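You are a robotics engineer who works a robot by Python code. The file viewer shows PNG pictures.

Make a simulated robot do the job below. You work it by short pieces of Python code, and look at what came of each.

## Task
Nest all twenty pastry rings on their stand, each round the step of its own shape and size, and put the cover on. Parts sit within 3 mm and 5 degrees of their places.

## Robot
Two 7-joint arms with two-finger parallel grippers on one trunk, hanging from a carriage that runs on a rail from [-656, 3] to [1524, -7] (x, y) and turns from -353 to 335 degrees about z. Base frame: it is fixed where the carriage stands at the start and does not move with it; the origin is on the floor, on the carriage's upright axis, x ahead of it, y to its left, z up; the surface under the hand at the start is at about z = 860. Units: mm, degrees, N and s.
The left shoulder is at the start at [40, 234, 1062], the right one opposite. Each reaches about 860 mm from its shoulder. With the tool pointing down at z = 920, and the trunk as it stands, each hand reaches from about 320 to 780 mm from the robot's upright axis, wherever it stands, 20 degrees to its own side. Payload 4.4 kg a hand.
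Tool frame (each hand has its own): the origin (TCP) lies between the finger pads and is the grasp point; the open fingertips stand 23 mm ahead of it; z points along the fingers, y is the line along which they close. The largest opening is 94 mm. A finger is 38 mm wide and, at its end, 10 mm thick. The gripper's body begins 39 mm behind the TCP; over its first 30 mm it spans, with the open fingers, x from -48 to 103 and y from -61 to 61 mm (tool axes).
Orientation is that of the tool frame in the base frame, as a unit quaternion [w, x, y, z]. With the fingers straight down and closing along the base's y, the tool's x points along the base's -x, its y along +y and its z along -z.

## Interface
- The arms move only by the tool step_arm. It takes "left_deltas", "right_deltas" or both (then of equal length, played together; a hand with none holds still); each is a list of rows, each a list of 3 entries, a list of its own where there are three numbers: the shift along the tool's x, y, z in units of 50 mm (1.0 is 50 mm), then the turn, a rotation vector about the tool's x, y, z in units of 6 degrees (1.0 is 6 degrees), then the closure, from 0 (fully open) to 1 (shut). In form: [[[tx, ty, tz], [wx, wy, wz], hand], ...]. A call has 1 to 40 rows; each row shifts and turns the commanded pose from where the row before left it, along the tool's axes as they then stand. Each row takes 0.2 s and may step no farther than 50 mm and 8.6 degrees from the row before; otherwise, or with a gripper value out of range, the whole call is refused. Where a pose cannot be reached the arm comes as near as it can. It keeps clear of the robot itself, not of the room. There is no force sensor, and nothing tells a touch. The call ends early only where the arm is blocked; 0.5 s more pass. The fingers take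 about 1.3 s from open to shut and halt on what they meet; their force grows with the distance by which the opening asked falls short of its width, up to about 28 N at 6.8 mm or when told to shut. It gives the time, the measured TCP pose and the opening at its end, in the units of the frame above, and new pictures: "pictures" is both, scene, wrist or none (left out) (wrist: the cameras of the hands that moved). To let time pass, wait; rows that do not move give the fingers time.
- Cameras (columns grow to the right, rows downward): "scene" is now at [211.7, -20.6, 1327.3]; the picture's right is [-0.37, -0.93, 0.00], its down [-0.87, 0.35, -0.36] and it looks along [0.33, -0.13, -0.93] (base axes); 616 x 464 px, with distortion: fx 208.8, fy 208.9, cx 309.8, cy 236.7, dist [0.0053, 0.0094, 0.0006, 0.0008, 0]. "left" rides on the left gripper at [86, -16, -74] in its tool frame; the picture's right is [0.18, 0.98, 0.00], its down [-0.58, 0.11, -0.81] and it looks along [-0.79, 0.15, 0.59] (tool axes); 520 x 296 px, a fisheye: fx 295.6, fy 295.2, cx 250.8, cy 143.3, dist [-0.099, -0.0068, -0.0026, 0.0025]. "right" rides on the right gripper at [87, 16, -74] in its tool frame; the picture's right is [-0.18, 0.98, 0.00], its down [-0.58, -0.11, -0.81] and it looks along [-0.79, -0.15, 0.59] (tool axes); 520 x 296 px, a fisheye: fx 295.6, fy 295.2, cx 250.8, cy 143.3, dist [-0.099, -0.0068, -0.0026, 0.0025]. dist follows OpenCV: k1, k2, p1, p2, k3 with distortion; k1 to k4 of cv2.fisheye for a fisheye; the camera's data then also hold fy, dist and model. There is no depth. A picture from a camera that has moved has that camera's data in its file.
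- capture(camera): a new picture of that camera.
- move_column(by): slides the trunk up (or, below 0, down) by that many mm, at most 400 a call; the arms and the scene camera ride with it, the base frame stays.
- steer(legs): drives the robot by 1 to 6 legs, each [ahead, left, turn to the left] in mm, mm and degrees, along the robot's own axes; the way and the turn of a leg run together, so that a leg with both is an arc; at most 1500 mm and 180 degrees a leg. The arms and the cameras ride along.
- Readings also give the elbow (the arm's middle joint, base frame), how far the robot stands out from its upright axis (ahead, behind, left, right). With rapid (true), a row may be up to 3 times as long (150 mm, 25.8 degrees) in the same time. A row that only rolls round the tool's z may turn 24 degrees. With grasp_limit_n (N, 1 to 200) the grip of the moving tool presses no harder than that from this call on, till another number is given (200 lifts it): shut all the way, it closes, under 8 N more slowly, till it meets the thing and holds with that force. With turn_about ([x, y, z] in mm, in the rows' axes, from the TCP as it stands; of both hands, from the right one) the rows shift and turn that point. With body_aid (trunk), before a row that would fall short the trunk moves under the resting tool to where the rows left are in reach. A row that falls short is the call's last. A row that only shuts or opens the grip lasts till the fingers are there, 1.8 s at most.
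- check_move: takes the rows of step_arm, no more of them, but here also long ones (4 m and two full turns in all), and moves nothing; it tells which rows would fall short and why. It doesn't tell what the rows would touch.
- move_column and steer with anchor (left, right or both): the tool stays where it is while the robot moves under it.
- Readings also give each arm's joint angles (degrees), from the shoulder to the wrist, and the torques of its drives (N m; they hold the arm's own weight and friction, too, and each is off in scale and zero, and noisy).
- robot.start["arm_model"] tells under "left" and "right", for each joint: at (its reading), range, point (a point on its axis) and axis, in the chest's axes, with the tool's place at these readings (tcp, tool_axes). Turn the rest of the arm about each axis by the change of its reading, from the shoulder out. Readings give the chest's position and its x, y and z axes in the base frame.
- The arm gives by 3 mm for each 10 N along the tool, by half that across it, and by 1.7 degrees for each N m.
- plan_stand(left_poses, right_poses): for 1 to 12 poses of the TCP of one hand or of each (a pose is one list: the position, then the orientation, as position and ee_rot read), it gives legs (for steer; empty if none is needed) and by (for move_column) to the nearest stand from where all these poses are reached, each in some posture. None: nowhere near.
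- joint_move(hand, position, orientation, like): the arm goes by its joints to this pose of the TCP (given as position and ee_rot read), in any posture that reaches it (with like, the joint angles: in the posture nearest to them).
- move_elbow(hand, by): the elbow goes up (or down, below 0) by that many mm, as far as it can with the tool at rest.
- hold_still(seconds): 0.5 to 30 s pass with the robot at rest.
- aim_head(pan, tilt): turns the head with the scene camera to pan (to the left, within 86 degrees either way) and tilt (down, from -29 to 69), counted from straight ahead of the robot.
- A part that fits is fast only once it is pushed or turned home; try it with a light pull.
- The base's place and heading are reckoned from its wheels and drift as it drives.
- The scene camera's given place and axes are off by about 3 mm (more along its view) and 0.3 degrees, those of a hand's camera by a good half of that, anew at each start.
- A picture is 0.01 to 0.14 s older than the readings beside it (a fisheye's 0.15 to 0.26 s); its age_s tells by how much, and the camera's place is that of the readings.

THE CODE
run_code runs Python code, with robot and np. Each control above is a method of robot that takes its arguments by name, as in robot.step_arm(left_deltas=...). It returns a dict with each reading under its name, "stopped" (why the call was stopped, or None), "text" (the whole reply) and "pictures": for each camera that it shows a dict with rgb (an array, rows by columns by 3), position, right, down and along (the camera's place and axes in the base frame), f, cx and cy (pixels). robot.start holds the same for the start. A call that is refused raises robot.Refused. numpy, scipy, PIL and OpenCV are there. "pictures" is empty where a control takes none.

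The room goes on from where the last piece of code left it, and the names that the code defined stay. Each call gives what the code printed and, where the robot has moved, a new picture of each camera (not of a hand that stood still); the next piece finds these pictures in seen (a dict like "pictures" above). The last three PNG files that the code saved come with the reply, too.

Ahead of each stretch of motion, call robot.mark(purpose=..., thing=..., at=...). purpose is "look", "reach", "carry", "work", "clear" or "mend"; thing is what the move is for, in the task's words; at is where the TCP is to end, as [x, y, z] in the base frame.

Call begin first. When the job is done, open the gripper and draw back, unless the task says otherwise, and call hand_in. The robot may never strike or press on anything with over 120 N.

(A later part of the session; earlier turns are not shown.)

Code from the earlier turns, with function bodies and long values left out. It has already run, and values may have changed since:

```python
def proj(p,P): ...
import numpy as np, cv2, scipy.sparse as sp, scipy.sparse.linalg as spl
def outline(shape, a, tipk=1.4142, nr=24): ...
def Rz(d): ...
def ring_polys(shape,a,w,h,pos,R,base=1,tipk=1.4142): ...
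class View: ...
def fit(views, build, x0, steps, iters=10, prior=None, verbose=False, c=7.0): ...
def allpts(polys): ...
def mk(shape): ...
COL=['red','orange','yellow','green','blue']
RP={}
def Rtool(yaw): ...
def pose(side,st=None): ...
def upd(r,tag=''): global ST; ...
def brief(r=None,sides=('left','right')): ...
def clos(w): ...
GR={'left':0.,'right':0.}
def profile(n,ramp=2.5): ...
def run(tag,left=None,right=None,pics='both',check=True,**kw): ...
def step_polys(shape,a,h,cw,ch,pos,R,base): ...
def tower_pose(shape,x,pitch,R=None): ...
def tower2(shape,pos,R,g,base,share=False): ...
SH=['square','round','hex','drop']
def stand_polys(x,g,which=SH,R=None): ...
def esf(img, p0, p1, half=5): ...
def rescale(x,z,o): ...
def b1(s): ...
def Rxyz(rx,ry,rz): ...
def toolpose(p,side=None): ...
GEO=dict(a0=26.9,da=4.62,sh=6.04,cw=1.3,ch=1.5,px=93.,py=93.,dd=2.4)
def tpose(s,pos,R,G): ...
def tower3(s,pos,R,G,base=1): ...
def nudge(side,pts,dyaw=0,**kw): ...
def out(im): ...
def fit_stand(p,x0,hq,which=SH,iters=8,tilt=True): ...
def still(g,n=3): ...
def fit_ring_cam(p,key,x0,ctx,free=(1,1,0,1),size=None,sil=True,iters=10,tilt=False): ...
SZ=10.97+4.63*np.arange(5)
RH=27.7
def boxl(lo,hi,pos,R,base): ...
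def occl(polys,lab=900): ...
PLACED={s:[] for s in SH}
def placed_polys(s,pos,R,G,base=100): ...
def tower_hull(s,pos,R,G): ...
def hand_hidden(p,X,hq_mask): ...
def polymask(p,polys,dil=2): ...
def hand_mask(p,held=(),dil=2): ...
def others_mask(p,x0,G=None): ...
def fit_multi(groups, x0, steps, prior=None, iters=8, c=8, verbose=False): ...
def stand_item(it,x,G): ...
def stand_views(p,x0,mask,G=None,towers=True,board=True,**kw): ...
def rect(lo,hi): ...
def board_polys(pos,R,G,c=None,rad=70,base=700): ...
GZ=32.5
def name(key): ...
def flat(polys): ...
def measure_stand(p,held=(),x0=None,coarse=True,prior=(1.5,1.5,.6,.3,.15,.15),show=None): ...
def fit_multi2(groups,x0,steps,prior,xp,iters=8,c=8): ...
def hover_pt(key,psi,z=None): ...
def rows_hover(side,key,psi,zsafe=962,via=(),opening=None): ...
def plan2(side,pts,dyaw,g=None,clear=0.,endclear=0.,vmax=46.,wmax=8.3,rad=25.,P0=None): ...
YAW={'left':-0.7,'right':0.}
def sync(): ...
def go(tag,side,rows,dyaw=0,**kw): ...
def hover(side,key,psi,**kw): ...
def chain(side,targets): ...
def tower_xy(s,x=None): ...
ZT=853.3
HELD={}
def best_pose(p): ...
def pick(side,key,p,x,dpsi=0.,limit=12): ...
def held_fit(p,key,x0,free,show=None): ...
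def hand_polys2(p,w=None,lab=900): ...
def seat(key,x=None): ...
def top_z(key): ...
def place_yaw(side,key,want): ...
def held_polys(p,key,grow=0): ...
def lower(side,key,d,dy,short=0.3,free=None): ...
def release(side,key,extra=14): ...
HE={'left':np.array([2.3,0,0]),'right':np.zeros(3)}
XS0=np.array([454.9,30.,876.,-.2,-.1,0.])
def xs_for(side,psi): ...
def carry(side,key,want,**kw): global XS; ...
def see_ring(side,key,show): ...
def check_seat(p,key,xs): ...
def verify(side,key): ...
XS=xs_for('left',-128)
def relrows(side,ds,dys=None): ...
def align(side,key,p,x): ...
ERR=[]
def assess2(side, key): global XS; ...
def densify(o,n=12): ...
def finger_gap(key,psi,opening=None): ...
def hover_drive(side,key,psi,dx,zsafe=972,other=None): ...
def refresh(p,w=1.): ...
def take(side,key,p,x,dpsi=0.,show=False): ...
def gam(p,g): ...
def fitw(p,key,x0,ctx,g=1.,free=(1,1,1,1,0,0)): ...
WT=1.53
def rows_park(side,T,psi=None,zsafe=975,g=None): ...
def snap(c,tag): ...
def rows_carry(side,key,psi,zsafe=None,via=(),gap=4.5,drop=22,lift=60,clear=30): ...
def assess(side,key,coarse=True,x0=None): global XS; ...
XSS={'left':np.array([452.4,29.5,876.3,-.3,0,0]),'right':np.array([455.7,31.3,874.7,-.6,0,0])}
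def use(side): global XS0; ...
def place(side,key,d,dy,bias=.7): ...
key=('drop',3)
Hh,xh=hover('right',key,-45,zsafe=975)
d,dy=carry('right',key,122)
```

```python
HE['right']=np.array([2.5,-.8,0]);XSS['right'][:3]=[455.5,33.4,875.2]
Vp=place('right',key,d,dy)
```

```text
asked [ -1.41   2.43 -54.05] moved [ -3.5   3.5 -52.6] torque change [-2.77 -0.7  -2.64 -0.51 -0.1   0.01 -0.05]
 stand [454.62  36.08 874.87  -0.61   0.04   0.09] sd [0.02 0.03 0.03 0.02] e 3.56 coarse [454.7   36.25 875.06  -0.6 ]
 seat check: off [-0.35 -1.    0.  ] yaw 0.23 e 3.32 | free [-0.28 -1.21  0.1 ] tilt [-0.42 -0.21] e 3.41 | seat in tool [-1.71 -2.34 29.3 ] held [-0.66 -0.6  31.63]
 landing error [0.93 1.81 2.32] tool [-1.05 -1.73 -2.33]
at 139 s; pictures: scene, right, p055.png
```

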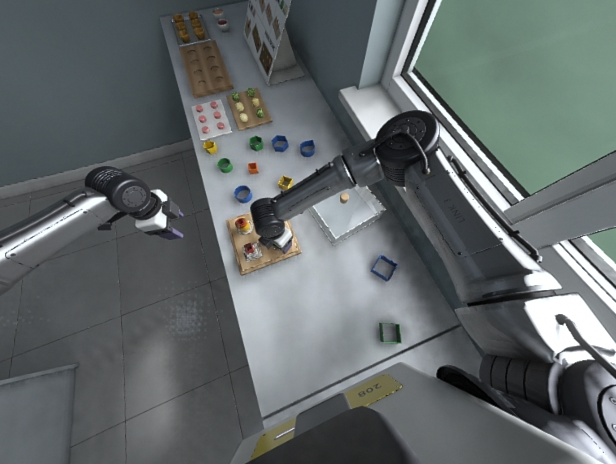

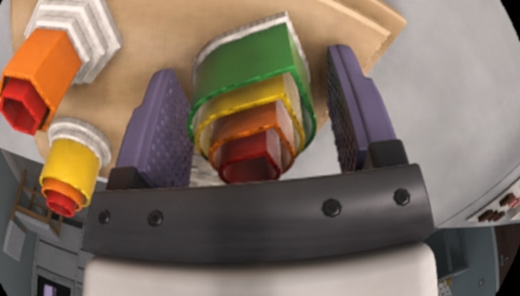

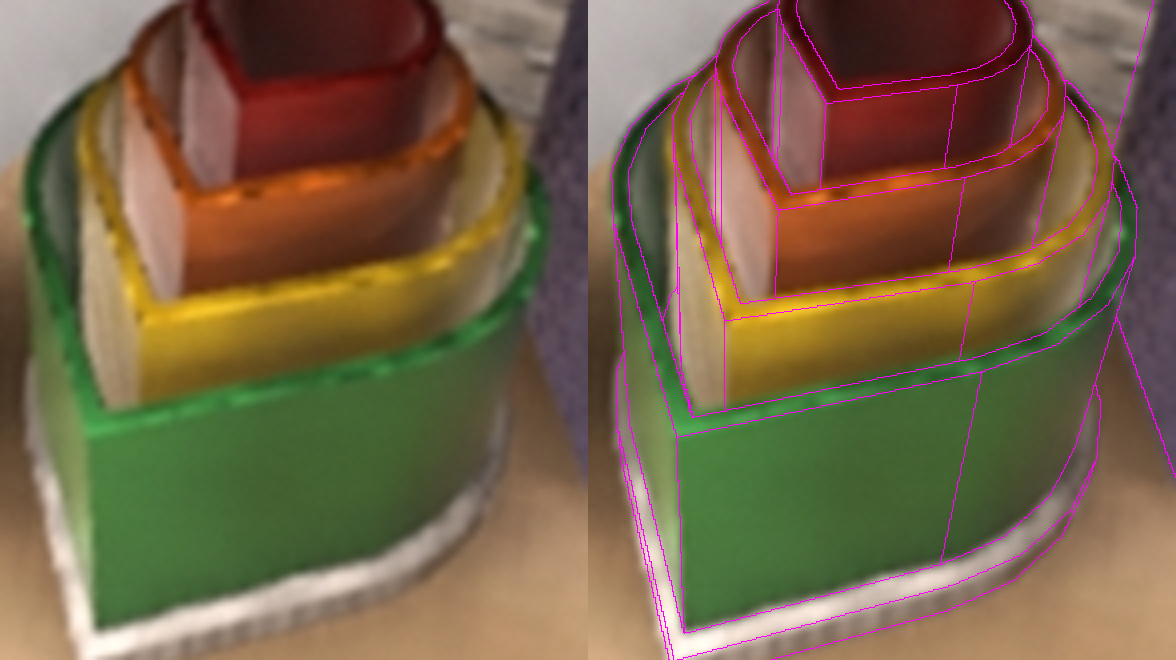

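```python
BIAS={'left':np.array([.55,.35,0]),'right':np.array([.6,1.1,.8])}
def place(side,key,d,dy,bias=.25):
    d=np.array(d,float)+bias*Rtool(YAW[side])[:,0]+BIAS[side]
    lag=lower(side,key,d,dy,short=-.4)-.4
    if lag<3.3:
        p=release(side,key);P,R=toolpose(p);S,_=seat(key,p['xs']);e=S-(P+R@HELD[side]['t']);print(' landing error',e,'tool',R.T@e);ERR.append((side,key,d,e));return p
    print('NOT DOWN',lag);assess2(side,key)
def scene_map(keys=None):
    p=robot.capture(camera='scene')['pictures']['scene'];res={}
    for kk in (keys or list(RP)):
        x0=RP[kk].copy();x0[1]+=4
        b=mk(kk[0]);xx=np.r_[x0[0],x0[1],855.5,x0[3],SZ[kk[1]],RH,WT];v=View(p,allpts(b(xx,0)),proj,margin=9,ss=5)
        x,sd,e=fit([v],b,xx,[.6,.6,0,0 if kk[0]=='round' else 3,0,0,0],iters=15);print(' scene',kk,x[:4]-[0,4,0,0],'map',RP[kk],'e %.1f'%e);res[kk]=x[:4]-[0,4,0,0]
    return res
key=('drop',4);RP[key][:2]+=[4,0];psi=103;print(finger_gap(key,psi))
robot.mark(purpose='reach',thing=name(key),at=[750,-248,886])
T=hover_pt(key,psi);P=pose('right')[0]
rows=plan2('right',[[P[0],P[1],1008],[T[0]-180,T[1],1008]],psi-YAW['right'],clos(85),clear=58,rad=45)
go('toward blue drop','right',rows,psi-YAW['right']);upd(robot.steer(legs=[[180,0,0]]),'steer');sync();brief()
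m=scene_map([k_ for k_ in RP if RP[k_][0]>560])
```

```text
[(31.8, ('hex', 4)), (121.7, ('square', 2))]
t 144.2 base [127.2, -2.2, -0.2] chest [127.1, -0.5, 1266.1] out [689.0, 94.0, 534.0, 506.0]
left [701.5, 239.4, 1010.0] yaw -100.0 tilt [-0.01 -0.16] w 54.9 elbow [469.8, 455.9, 1252.2] q [89.7, 40.8, -104.9, 89.2, 90.1, -74.8, -51.5]
right [754.8, -264.4, 1008.5] yaw 103.2 tilt [-0.02  0.16] w 85.3 elbow [490.3, -425.3, 1272.7] q [93.3, 34.8, -112.8, 73.7, 99.0, -70.7, -66.6]
 scene ('hex', 2) [898.99 111.96 855.5   11.15] map [895.75 110.98 857.     8.84] e 5.1
 scene ('round', 3) [789.6   78.78 855.5    0.  ] map [787.05  78.06 857.     0.  ] e 4.6
 scene ('hex', 3) [850.99 -65.95 855.5   12.09] map [848.03 -65.16 857.    11.2 ] e 4.6
 scene ('hex', 4) [ 815.89 -154.54  855.5    33.3 ] map [ 812.77 -154.38  857.     33.72] e 4.2
 scene ('drop', 4) [ 748.21 -248.2   855.5   -56.69] map [ 750.13 -247.81  857.    -57.13] e 4.1
 scene ('square', 1) [736.52 -19.59 855.5  -11.98] map [734.38 -19.38 857.   -13.18] e 5.1
 scene ('round', 4) [637.58  48.26 855.5    0.  ] map [637.29  46.21 857.     0.  ] e 6.1
 scene ('square', 2) [ 624.51 -112.97  855.5    44.62] map [ 623.12 -112.45  857.     44.48] e 6.1
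at 144 s; pictures: scene, right, left
```

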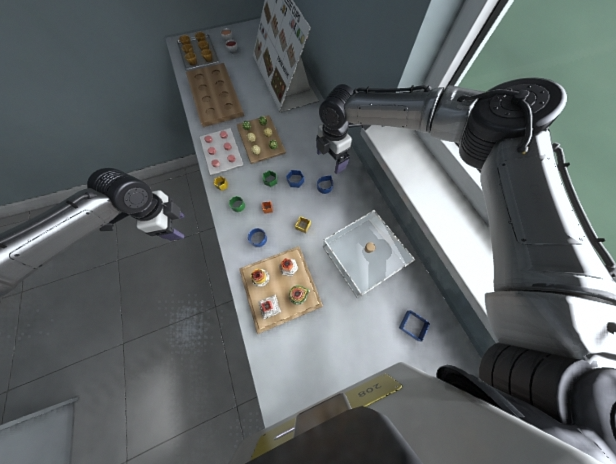

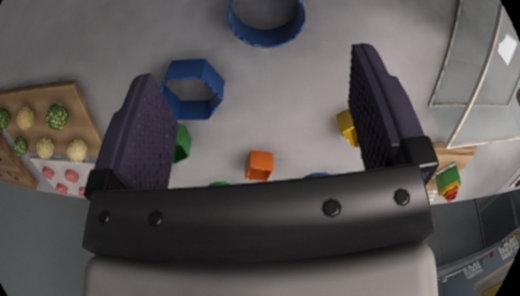

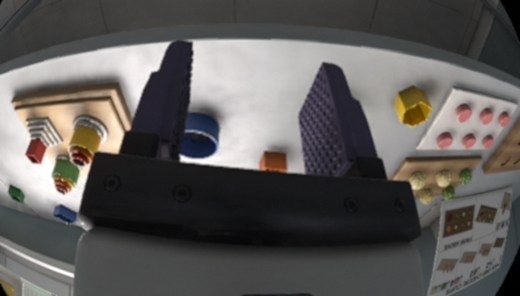

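```python
for kk,v in m.items():RP[kk][:]=v
RP[key][:2]+=[1,1]
T=hover_pt(key,103);go('hover blue drop','right',plan2('right',[T+[0,0,30],T],0,rad=25)+still(GR['right']));brief(sides=['right'])
sh=[];Hh,xh=see_ring('right',key,sh);out(sh[0])
```

```text
t 145.7 base [127.6, -2.2, -0.2] chest [126.2, -0.6, 1259.7] out [688.0, 94.0, 535.0, 493.0]
right [753.3, -264.4, 928.9] yaw 103.2 tilt [-0.02  0.16] w 85.3 elbow [494.4, -415.0, 1226.5] q [86.3, 32.6, -113.6, 69.2, 96.6, -65.0, -67.5]
 ring [ 747.22 -243.41  853.3   -56.58] was [ 749.21 -247.2   855.5   -56.69] e 2.07 | z free [ 747.21 -243.35  853.26  -56.61]
at 146 s; pictures: scene, right, p056.png
```

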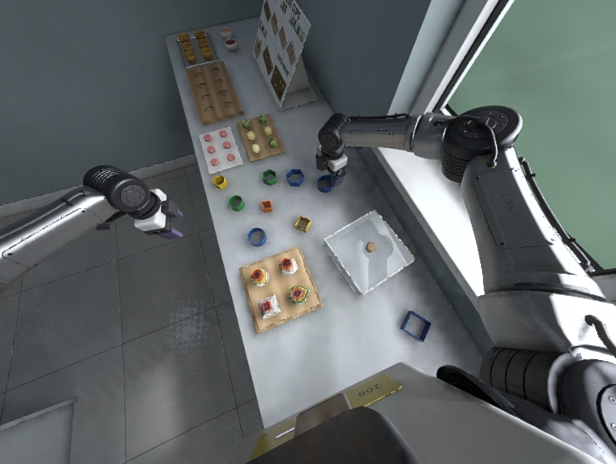

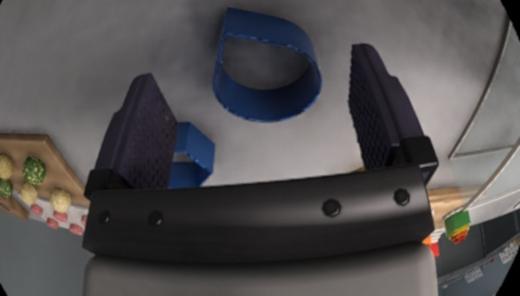

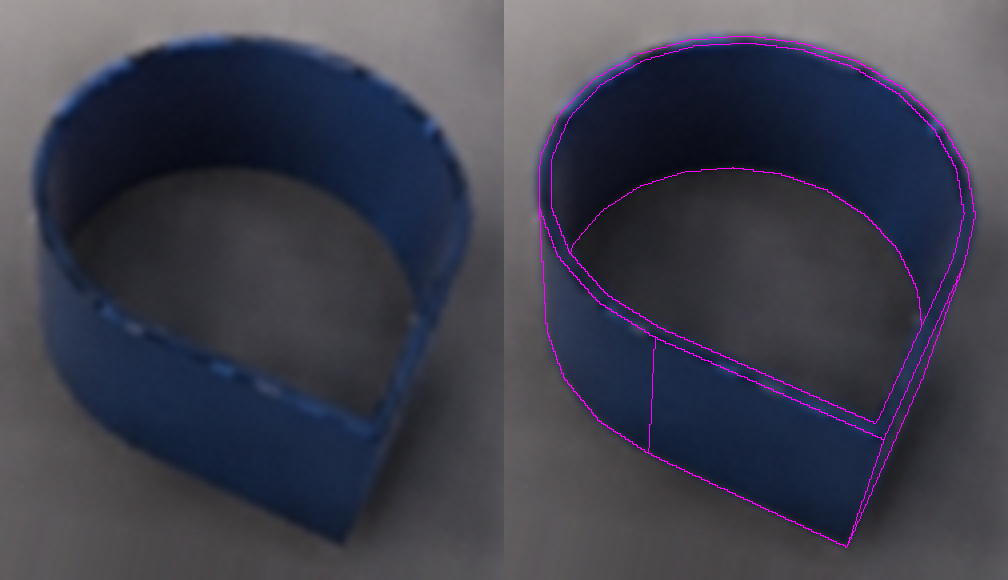

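```python
def place_gap(key,psi,extra=14):
    c=seat(key)[0][:2];R=Rz(psi)[:2,:2];w=2*SZ[key[1]]+extra;res=[]
    for s in SH:
        if s==key[0]:continue
        kk=max([q[0] for q in PLACED[s]]);S,ya=seat((s,4));X=densify(outline(s,max(SZ[kk],27)))@Rz(ya)[:2,:2].T+S[:2]
        Q=np.abs((X-c)@R);res.append((round(float(np.hypot(np.maximum(Q[:,0]-19,0),np.maximum(Q[:,1]-w/2-14,0)).min()),1),s))
    return sorted(res)[:2]
print(place_gap(key,69))
Gp=take('right',key,Hh,xh)
d,dy=carry('right',key,69,lift=92,clear=40)
```

```text
[(8.0, 'hex'), (31.4, 'square')]
t 148.9 base [127.6, -2.2, -0.2] chest [126.1, -0.7, 1259.7] out [675.0, 94.0, 535.0, 478.0]
right [744.6, -243.3, 887.3] yaw 103.3 tilt [-0.02  0.16] w 58.6 elbow [499.5, -394.6, 1201.5] q [82.1, 30.0, -113.5, 67.9, 94.2, -61.9, -65.1]
 held [ 746.43 -244.03  852.89  -56.05    0.      0.  ] tool [ 1.06 -0.46 33.59] rel yaw -159.33 e 1.72
 held [ 746.43 -244.06  852.87  -56.02    0.      0.  ] tool [ 1.08 -0.45 33.6 ] rel yaw -159.30 e 1.73
17 rows, psi 68.7
t 152.4 base [127.6, -2.2, -0.2] chest [127.8, 0.5, 1257.8] out [630.0, 94.0, 535.0, 369.0]
right [410.4, -9.7, 965.8] yaw 68.6 tilt [-0.1   0.35] w 58.6 elbow [538.9, -290.6, 1238.6] q [89.0, 12.6, -114.8, 129.6, 72.6, -71.4, 51.5]
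 held [411.8   -8.73 931.25 -90.88   0.     0.  ] tool [ 0.9  -0.46 33.59] rel yaw -159.25 e 3.23
 held [411.75  -8.78 931.36 -90.91   0.     0.  ] tool [ 0.97 -0.44 33.48] rel yaw -159.28 e 3.23
 stand [457.    34.92 874.94  -0.56  -0.27   0.15] sd [0.04 0.04 0.05 0.03] e 2.88 coarse [457.02  34.93 875.46  -0.69]
 to seat [ -1.62  -0.22 -56.01] dyaw 0.36 held {'t': array([ 0.99, -0.45, 33.56]), 'ry': np.float64(-159.29338295536505)}
at 152 s; pictures: scene, right, p057.png
```

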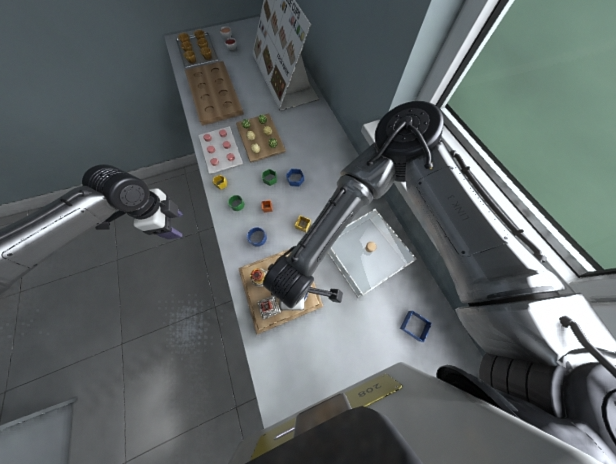

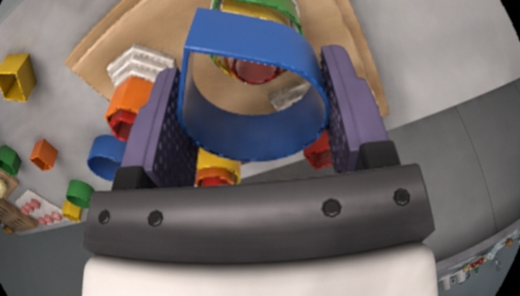

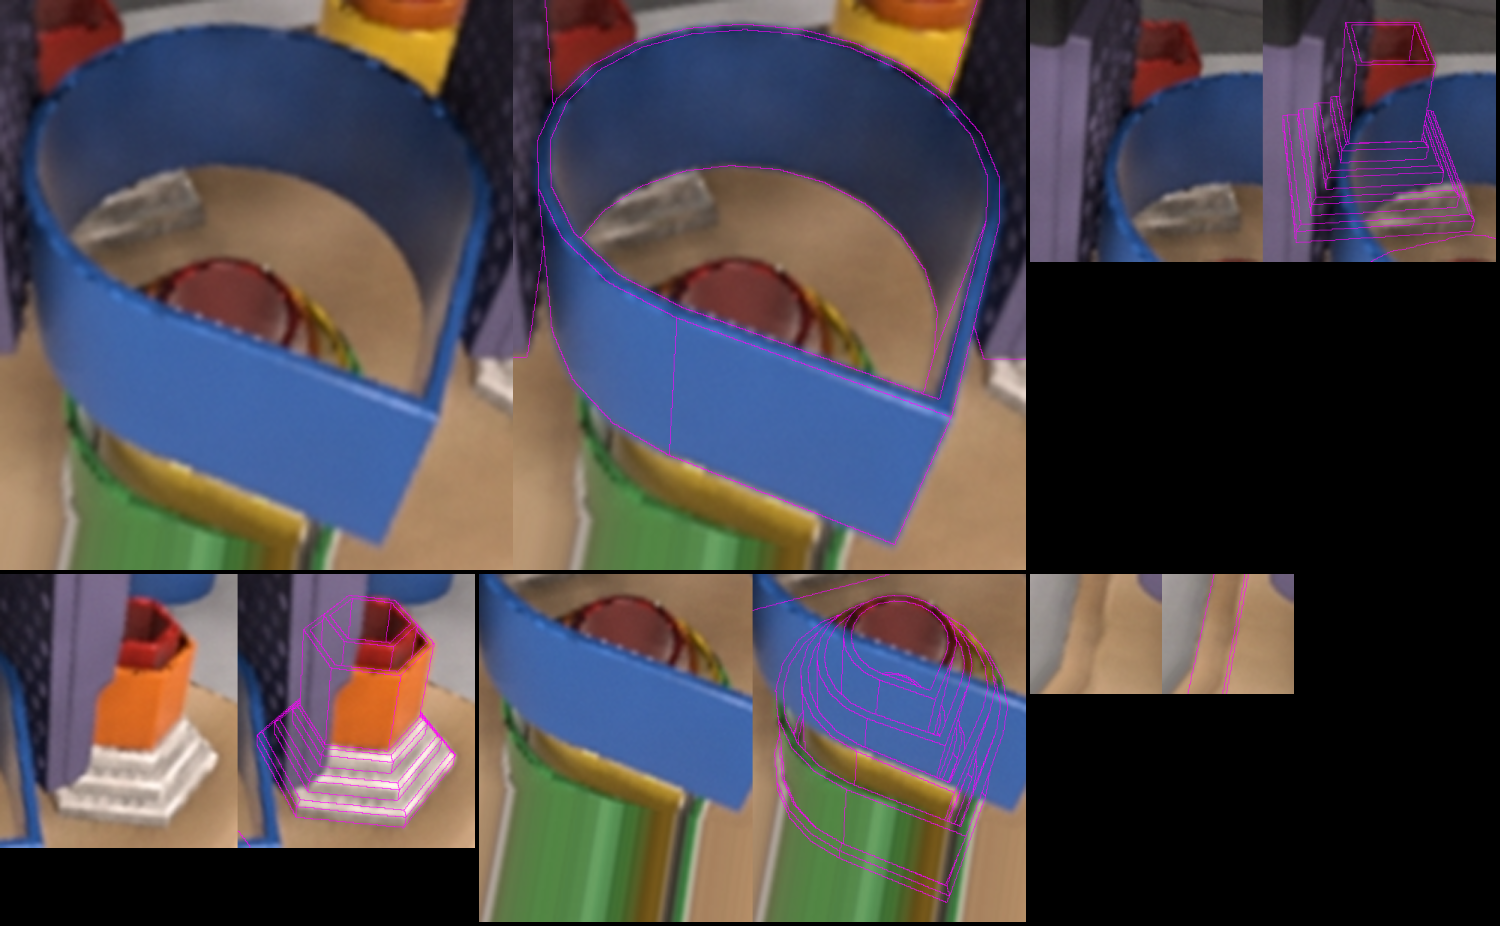

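```python
def release(side,key,extra=12):
    robot.mark(purpose='clear',thing=name(key),at=[float(a) for a in pose(side)[0]+[0,0,50]])
    go('release',side,still(clos(2*SZ[key[1]]+extra),1),check=False);return verify(side,key)
Vp=place('right',key,d,dy)
```

```text
asked [ -1.11   0.65 -55.61] moved [ -0.7   2.7 -56. ] torque change [-0.8  -0.57 -0.57 -0.13 -0.2   0.15  0.04]
 stand [455.9   32.82 875.62  -0.68  -0.3    0.48] sd [0.04 0.03 0.06 0.02] e 2.58 coarse [456.63  33.25 875.02  -0.86]
 seat check: off [0.76 0.52 0.  ] yaw -0.07 e 3.00 | free [ 0.69  0.76 -0.77] tilt [-0.47  0.51] e 3.01 | seat in tool [ 4.14  0.38 33.61] held [ 0.99 -0.45 33.56]
 landing error [-1.92 -2.63 -0.05] tool [3.15 0.84 0.05]
at 155 s; pictures: scene, right, p058.png
```

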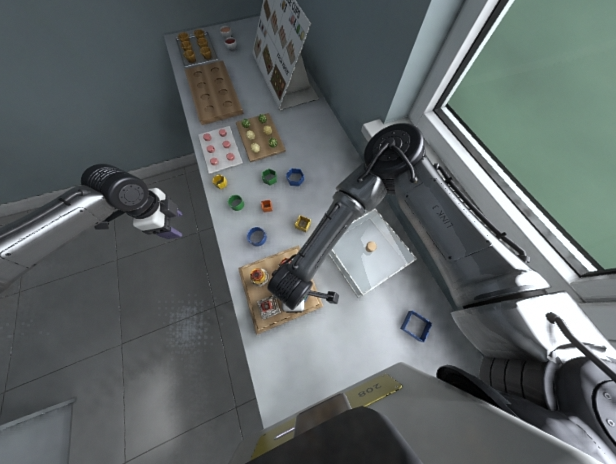

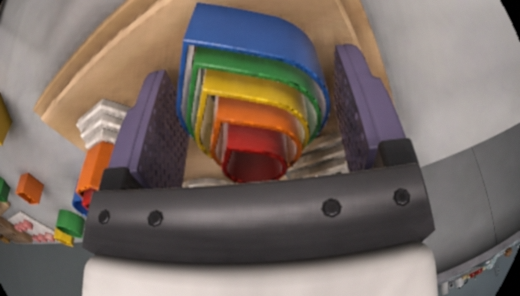

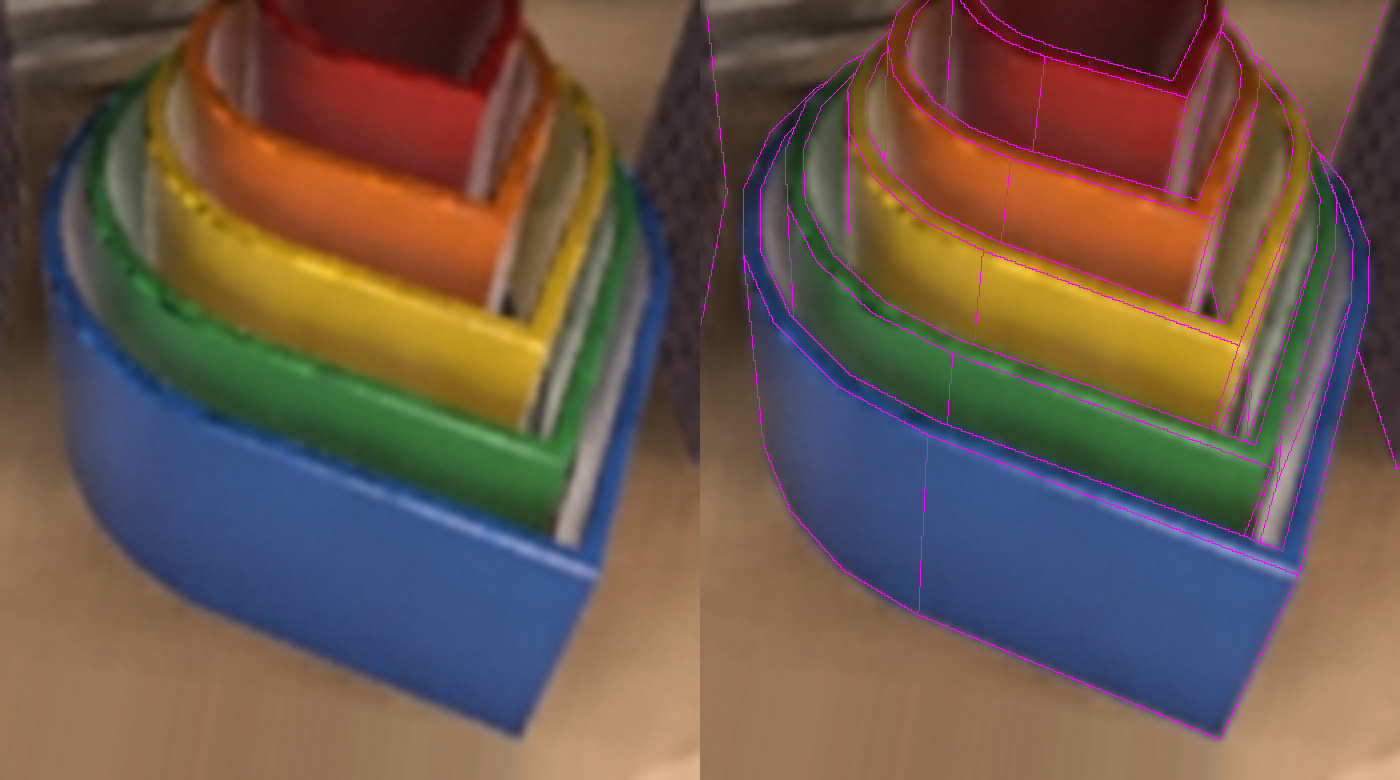

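```python
BIAS['right']=np.array([.2,.3,.5]);BIAS['left']=np.array([.4,.25,0])
def switch(side,key,psi,park,ppsi=None,delay=0,zsafe=975,g=None):
    o='left' if side=='right' else 'right';P=pose(o)[0]
    prow=plan2(o,[[P[0],P[1],1012],park],0 if ppsi is None else ppsi-YAW[o],g,clear=max(0,975-P[2])*.9,rad=40)
    rows=still(GR[side],delay)+rows_hover(side,key,psi,zsafe=zsafe)
    robot.mark(purpose='reach',thing=name(key),at=[float(RP[key][0]),float(RP[key][1]),ZT+GZ])
    if len(prow)+2>len(rows): rows=still(GR[side],len(prow)+2-len(rows))+rows
    run('switch hands',**{side:rows,o:prow});YAW[side]=psi
    if ppsi is not None:YAW[o]=ppsi
    sync();brief();use(side);sh=[];p,x=see_ring(side,key,sh);out(sh[0]);return p,x
key=('square',1);print(finger_gap(key,-102))
Hh,xh=switch('left',key,-102,[745,-285,1012],ppsi=63,zsafe=985)
```

```text
[(43.8, ('round', 4)), (50.5, ('hex', 3))]
t 158.6 base [127.6, -2.2, -0.2] chest [127.0, -0.1, 1263.7] out [674.0, 94.0, 304.0, 525.0]
left [735.4, -15.8, 930.7] yaw -101.9 tilt [-0.03 -0.32] w 57.5 elbow [534.6, 225.9, 1190.8] q [79.3, 3.3, -102.3, 57.5, 88.0, -73.2, -46.1]
right [744.0, -284.3, 1011.6] yaw 63.2 tilt [-0.12  0.2 ] w 70.9 elbow [479.0, -443.8, 1273.3] q [93.2, 38.5, -111.0, 76.8, 97.3, -72.2, -26.6]
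 ring [735.12 -22.45 853.3  -11.79] was [736.52 -19.59 855.5  -11.98] e 3.02 | z free [735.1  -22.57 853.1  -11.8 ]
at 159 s; pictures: scene, right, left, p059.png
```

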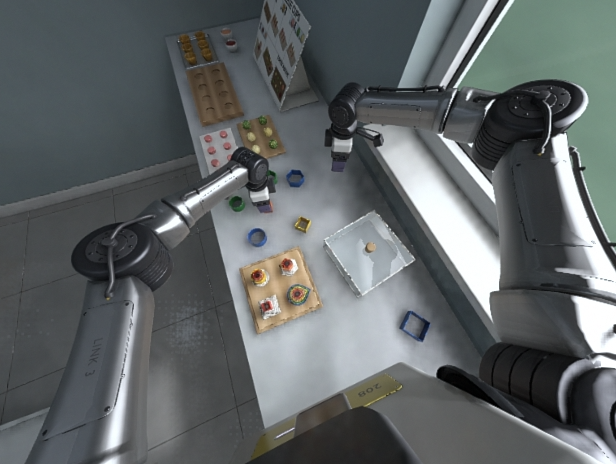

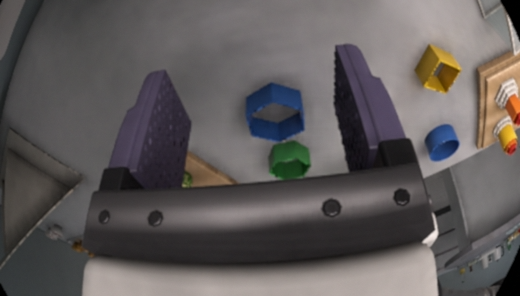

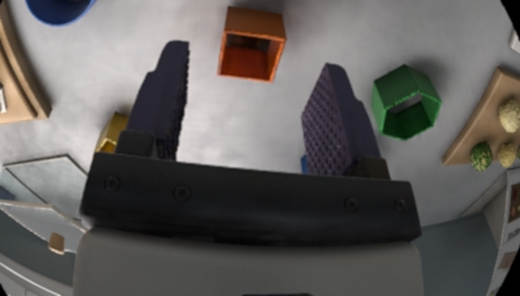

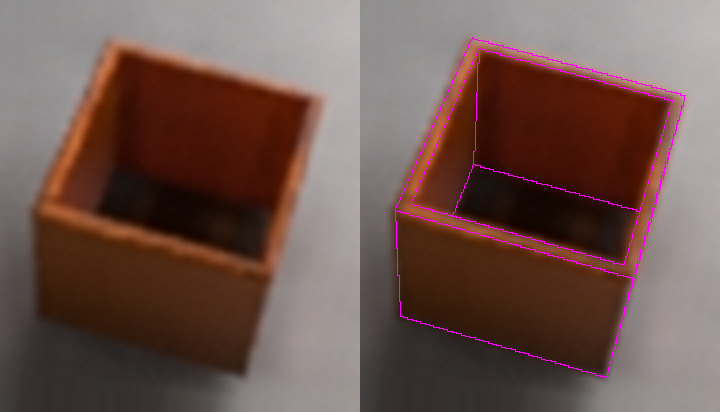

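```python
XSS['left'][:2]+=[1,0]
Gp=take('left',key,Hh,xh,align('left',key,Hh,xh))
d,dy=carry('left',key,-90,lift=80)
```

```text
t 161.5 base [127.6, -2.2, -0.2] chest [127.0, -0.1, 1263.7] out [674.0, 94.0, 296.0, 525.0]
left [734.5, -20.9, 885.4] yaw -102.3 tilt [-0.11 -0.23] w 30.9 elbow [523.0, 205.0, 1157.7] q [74.7, 0.3, -102.7, 50.9, 85.9, -70.5, -49.3]
 held [735.23 -23.27 853.65 -12.34   0.     0.  ] tool [ 0.22 -0.43 32.45] rel yaw -0.06 e 1.83
 held [735.2  -23.65 853.35 -12.54   0.     0.  ] tool [-0.15 -0.38 32.76] rel yaw -0.26 e 1.83
15 rows, psi -90.1
t 164.6 base [127.6, -2.2, -0.2] chest [125.8, -0.6, 1255.5] out [674.0, 94.0, 452.0, 526.0]
left [407.6, 72.8, 963.7] yaw -90.0 tilt [0. 0.] w 30.9 elbow [508.2, 377.1, 1192.2] q [80.8, 26.9, -109.3, 137.1, 67.0, -80.6, 23.7]
 held [407.44  72.07 931.74   0.35   0.     0.  ] tool [ 0.22 -0.4  32.6 ] rel yaw 0.24 e 2.81
 held [407.5   71.64 930.99   0.49   0.     0.  ] tool [-0.21 -0.34 33.36] rel yaw 0.38 e 2.75
 stand [454.62  28.13 877.02  -0.34   0.11   0.23] sd [0.04 0.04 0.05 0.03] e 3.45 coarse [454.77  27.94 877.43  -0.33]
 to seat [  1.01   2.96 -36.14] dyaw -0.48 held {'t': array([ 0.02, -0.38, 32.83]), 'ry': np.float64(90.0303029690661)}
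at 165 s; pictures: scene, left, p060.png
```

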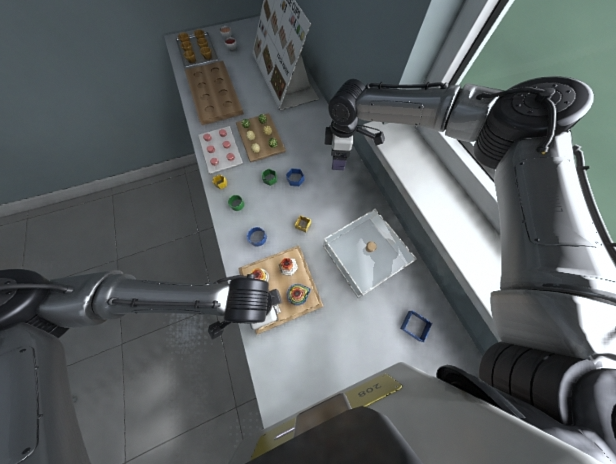

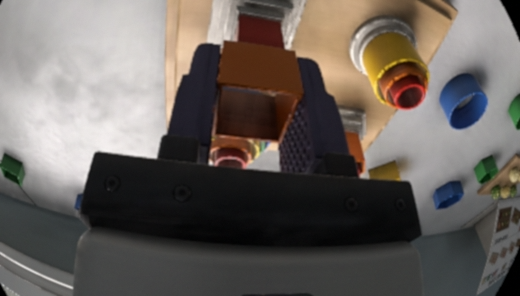

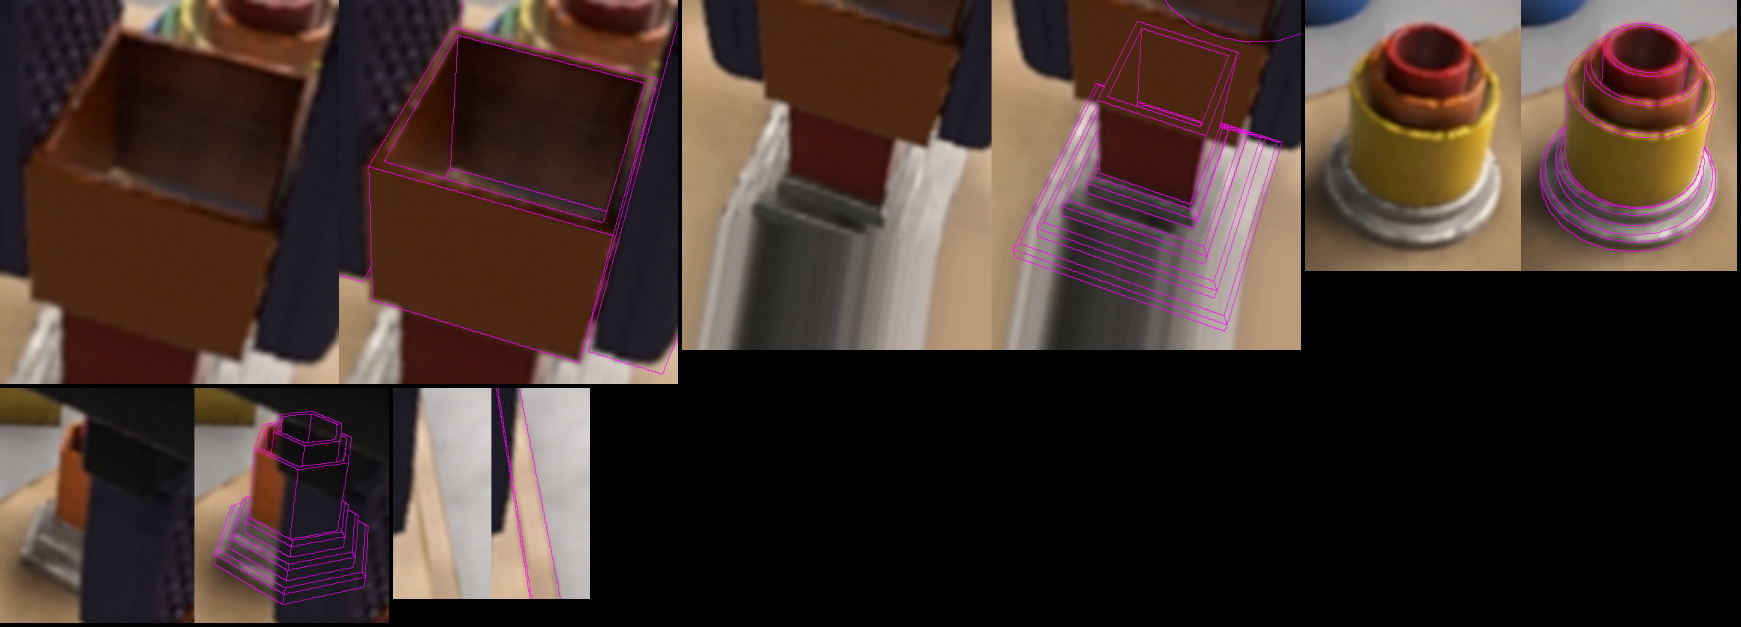

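```python
Vp=place('left',key,d,dy)
if Vp is not None:
    key=('square',2);print(finger_gap(key,-135.4));Hh,xh=hover('left',key,-135.4,zsafe=975)
```

```text
asked [  1.41   3.46 -36.54] moved [  1.6   4.9 -32.6] torque change [-2.92  0.31 -2.42 -1.84 -0.11  0.18  0.17]
NOT DOWN 3.5435787921722466
 stand [453.81  26.99 876.04  -0.52  -0.06   0.44] sd [0.03 0.03 0.04 0.03] e 3.08 coarse [453.77  27.11 876.43  -0.47]
 held tool [-0.51  0.69 32.84] was [ 0.02 -0.38 32.83] | to seat [-1.03 -1.34 -3.75] dyaw 0.03 | alone [-2.1  -0.8  -3.75] -1.28
at 166 s; pictures: scene, left, p061.png
```

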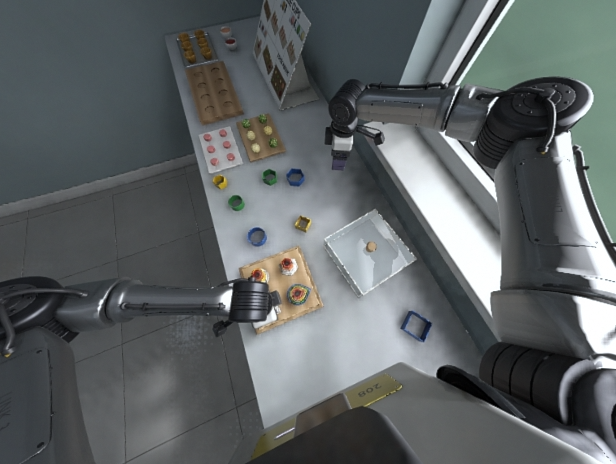

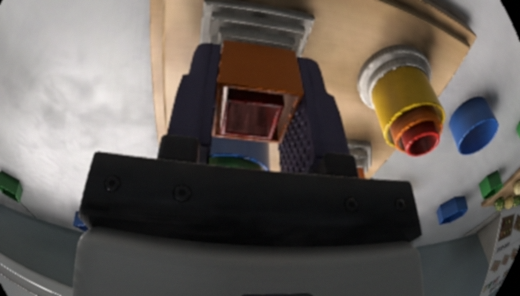

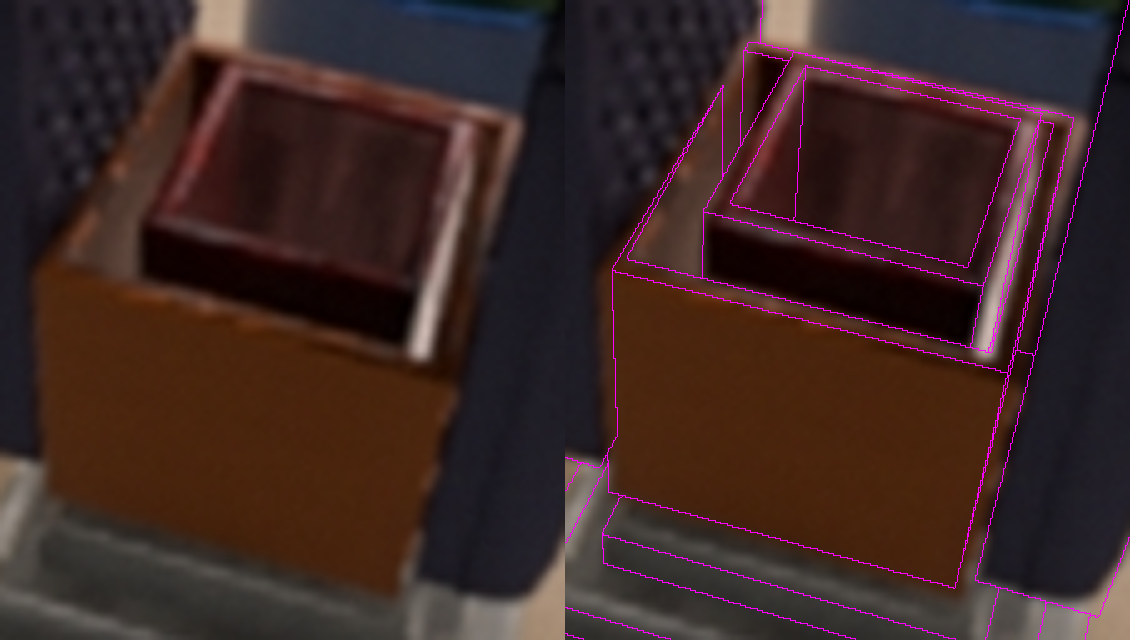

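```python
def slide(side,key,v,dz=0.):
    P=pose(side)[0];robot.mark(purpose='mend',thing=name(key),at=[float(P[0]+v[0]),float(P[1]+v[1]),float(P[2]-3.5)])
    z0=P[2];go('slide in',side,relrows(side,[[v[0]*.6,v[1]*.6,dz],[v[0]*.4,v[1]*.4,0]]+([[0,0,-dz]] if dz else []))+still(GR[side],3),check=False);print(' sank',pose(side)[0]-P)
    return assess2(side,key)
d2=slide('left',key,[-1.1,-1.4])
if d2[2]>-2.6:
    Vp=release('left',key);key=('square',2);print(finger_gap(key,-135.4));Hh,xh=hover('left',key,-135.4,zsafe=975)
```

```text
sank [-1.7 -2.  -4. ]
 stand [454.39  27.87 877.11  -0.41   0.15   0.6 ] sd [0.03 0.03 0.04 0.03] e 3.13 coarse [454.37  28.02 877.52  -0.37]
 held tool [ 0.11  0.37 32.83] was [ 0.02 -0.38 32.83] | to seat [-0.27  0.63  0.27] dyaw -0.00 | alone [-1.03  0.55  0.27] -0.56
 stand [454.75  27.98 877.35  -0.33   0.21   0.49] sd [0.04 0.03 0.05 0.03] e 3.27 coarse [454.57  28.19 877.94  -0.39]
 seat check: off [-0.27  0.11  0.  ] yaw 0.08 e 3.29 | free [-0.91  0.47 -0.02] tilt [-0.14  1.48] e 3.21 | seat in tool [ 0.67 -0.26 32.43] held [ 0.02 -0.38 32.83]
[(27.2, 'stand'), (70.0, 'cover')]
14 rows
t 171.3 base [127.6, -2.2, -0.2] chest [125.3, 0.1, 1260.3] out [674.0, 94.0, 294.0, 525.0]
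left [630.5, -109.5, 931.1] yaw -135.2 tilt [-0.27 -0.24] w 67.0 elbow [532.0, 189.6, 1184.7] q [79.5, -2.2, -104.0, 72.8, 84.0, -74.0, -58.1]
 ring [ 620.56 -116.21  853.3    44.58] was [ 624.51 -112.97  855.5    44.62] e 3.19 | z free [ 620.62 -116.13  853.44   44.56]
at 171 s; pictures: scene, left, p062.png, p063.png, p064.png
```

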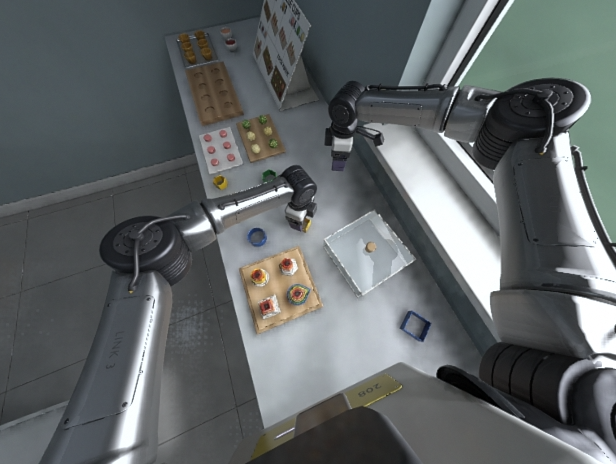

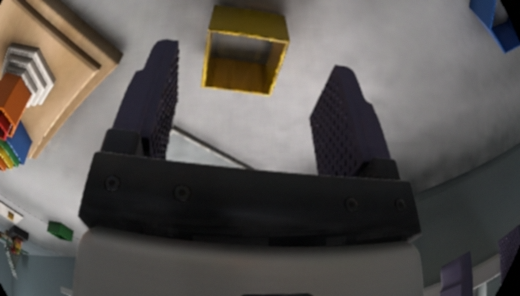

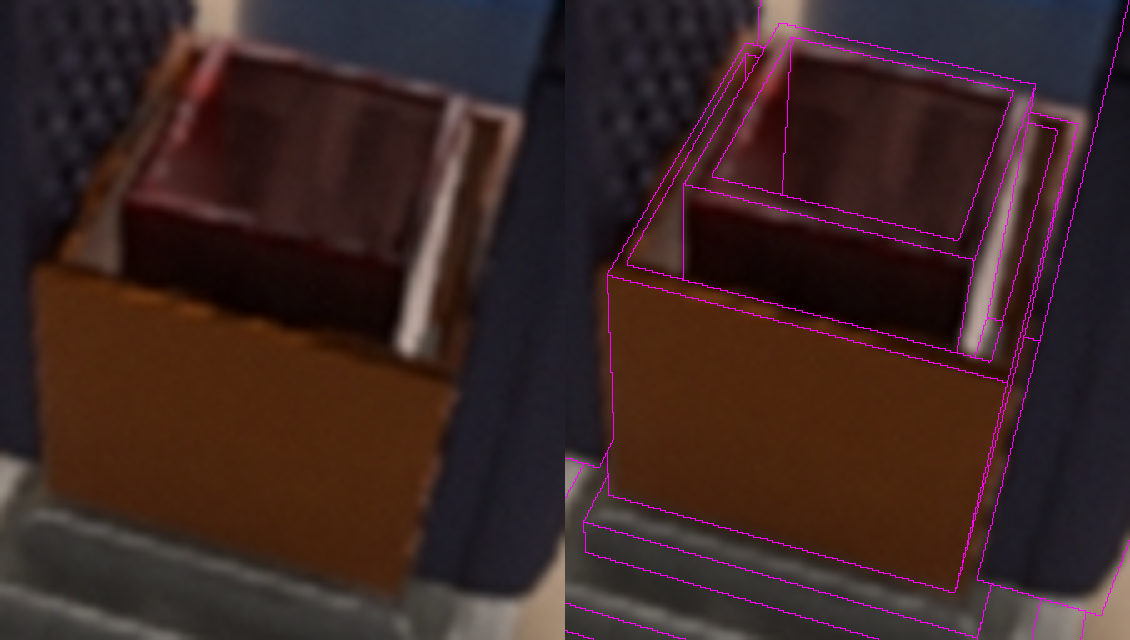

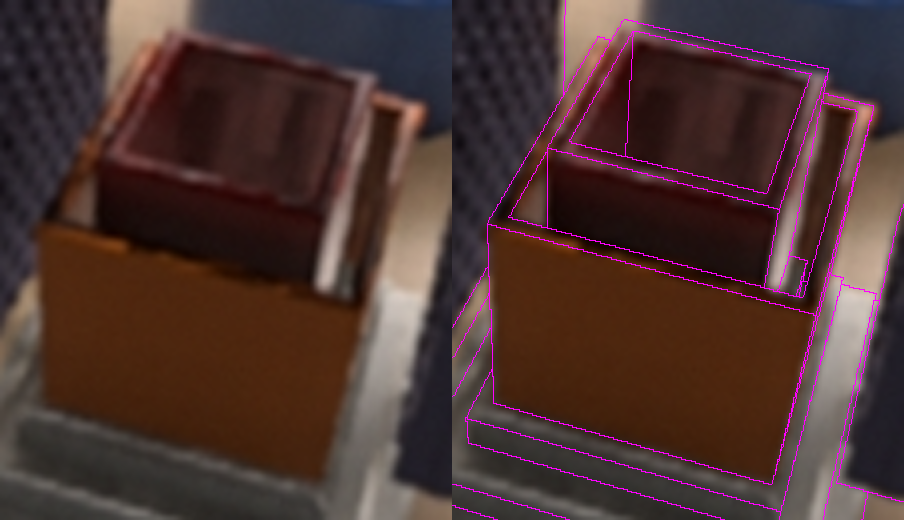

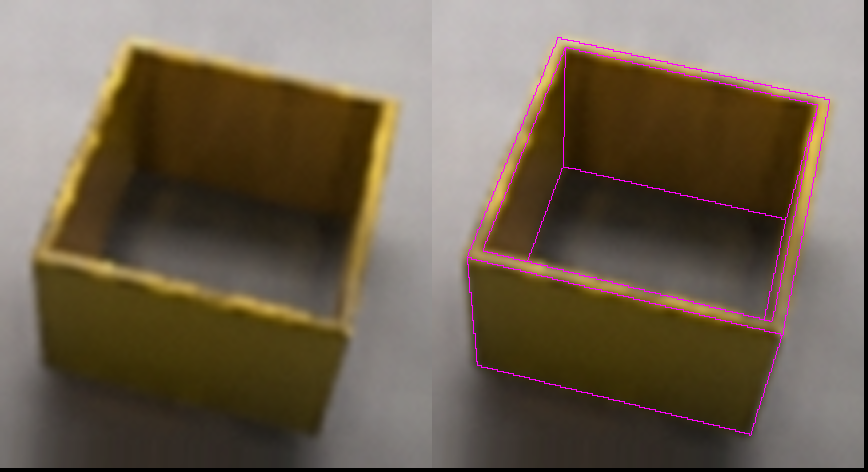

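```python
def refit_tower(p,s,xs,show=None,full=False):
    pos,R=xs[:3],Rxyz(xs[4],xs[5],xs[3]);tp,tR=tpose(s,pos,R,GEO);ks=[q[0] for q in sorted(PLACED[s])];n=4
    x0=np.array([[q[1],q[2],q[3],0] for q in sorted(PLACED[s])],float).ravel()
    ctx=[(q,860+(l-1)//14*2+((l-1)%14 in range(1,7))) for q,l in tower3(s,pos,R,GEO)]+sum([tower_hull(o,pos,R,GEO) for o in SH if o!=s],[])
    def bd(x): return sum([ring_polys(s,SZ[k_],WT,RH,tp+R@[x[n*i],x[n*i+1],(4-k_)*GEO['sh']+x[n*i+3]],tR@Rz(x[n*i+2]),100+14*k_) for i,k_ in enumerate(ks)],[])+ctx
    v=View(p,allpts(bd(x0)),proj,margin=8,ss=3,cell=16,sig=.9,maskimg=hand_mask(p) if p['cam']!='scene' else None)
    st=np.array([[.15,.15,0 if s=='round' else 8/SZ[k_],.2*full] for k_ in ks]).ravel()
    x,sd,e=fit_multi2([(v,bd,range(len(x0)))],x0,st,np.tile([1.5,1.5,5,3],len(ks)),x0*0,iters=10)
    X=x.reshape(-1,n);print(' ',s,'offsets',[(COL[k_],*X[i].round(1).tolist()) for i,k_ in enumerate(ks)],'e %.2f'%e)
    if not full:PLACED[s]=[(k_,*np.clip(X[i,:2],-1,1),float(np.clip(X[i,2],-4,4))) for i,k_ in enumerate(ks)]
    if show is not None:show.append(v.show(bd(x),4,False))
    return X
refit_tower(Vp,'square',Vp['xs'])
def verify(side,key):
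    p=snap(side,'released '+name(key));P,R=toolpose(p);S,ya=seat(key);h=HELD[side]
    x0=XS.copy();x0[:2]+=(P+R@h['t']-S)[:2]
    xs=measure_stand(p,held_polys(p,key,2),x0=x0);p['xs']=xs;check_seat(p,key,xs);refit_tower(p,key[0],xs);return p
BIAS['left']=np.array([-.2,-.3,0])
Gp=take('left',key,Hh,xh,align('left',key,Hh,xh))
d,dy=carry('left',key,-90,lift=80)
```

```text
square offsets [('red', -0.4, 0.4, -0.7, 0.0), ('orange', -0.7, 0.4, 0.1, 0.0)] e 2.87
t 174.3 base [127.6, -2.2, -0.2] chest [125.4, 0.1, 1260.3] out [674.0, 94.0, 295.0, 525.0]
left [621.0, -114.3, 886.3] yaw -135.8 tilt [ 0.13 -0.32] w 40.1 elbow [524.7, 181.4, 1156.4] q [75.2, -3.6, -105.9, 70.4, 80.4, -70.9, -58.1]
 held [ 620.29 -116.85  852.72   44.9     0.      0.  ] tool [-0.05 -0.39 32.42] rel yaw 0.71 e 1.80
 held [ 621.23 -115.9   854.16   44.66    0.      0.  ] tool [ 1.28 -0.4  30.97] rel yaw 0.47 e 1.78
14 rows, psi -90.9
t 177.2 base [127.6, -2.2, -0.2] chest [127.6, -1.0, 1254.2] out [674.0, 94.0, 453.0, 526.0]
left [408.1, 76.1, 962.4] yaw -91.1 tilt [-0.25 -0.24] w 40.1 elbow [511.4, 377.0, 1195.1] q [81.8, 27.1, -110.0, 137.1, 67.5, -79.3, 22.2]
 held [407.88  72.96 931.49  89.27   0.     0.  ] tool [ 0.73 -0.37 31.69] rel yaw 0.45 e 3.03
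 held [407.84  73.52 932.04  89.15   0.     0.  ] tool [ 1.27 -0.42 31.14] rel yaw 0.33 e 2.99
 stand [453.94  26.78 876.32  -0.4    0.1    0.37] sd [0.04 0.05 0.05 0.03] e 3.53 coarse [454.12  26.48 876.85  -0.18]
 to seat [ -0.01   0.44 -42.9 ] dyaw 0.27 held {'t': array([ 0.84, -0.39, 31.53]), 'ry': np.float64(180.5110504604614)}
at 177 s; pictures: scene, left, p065.png
```

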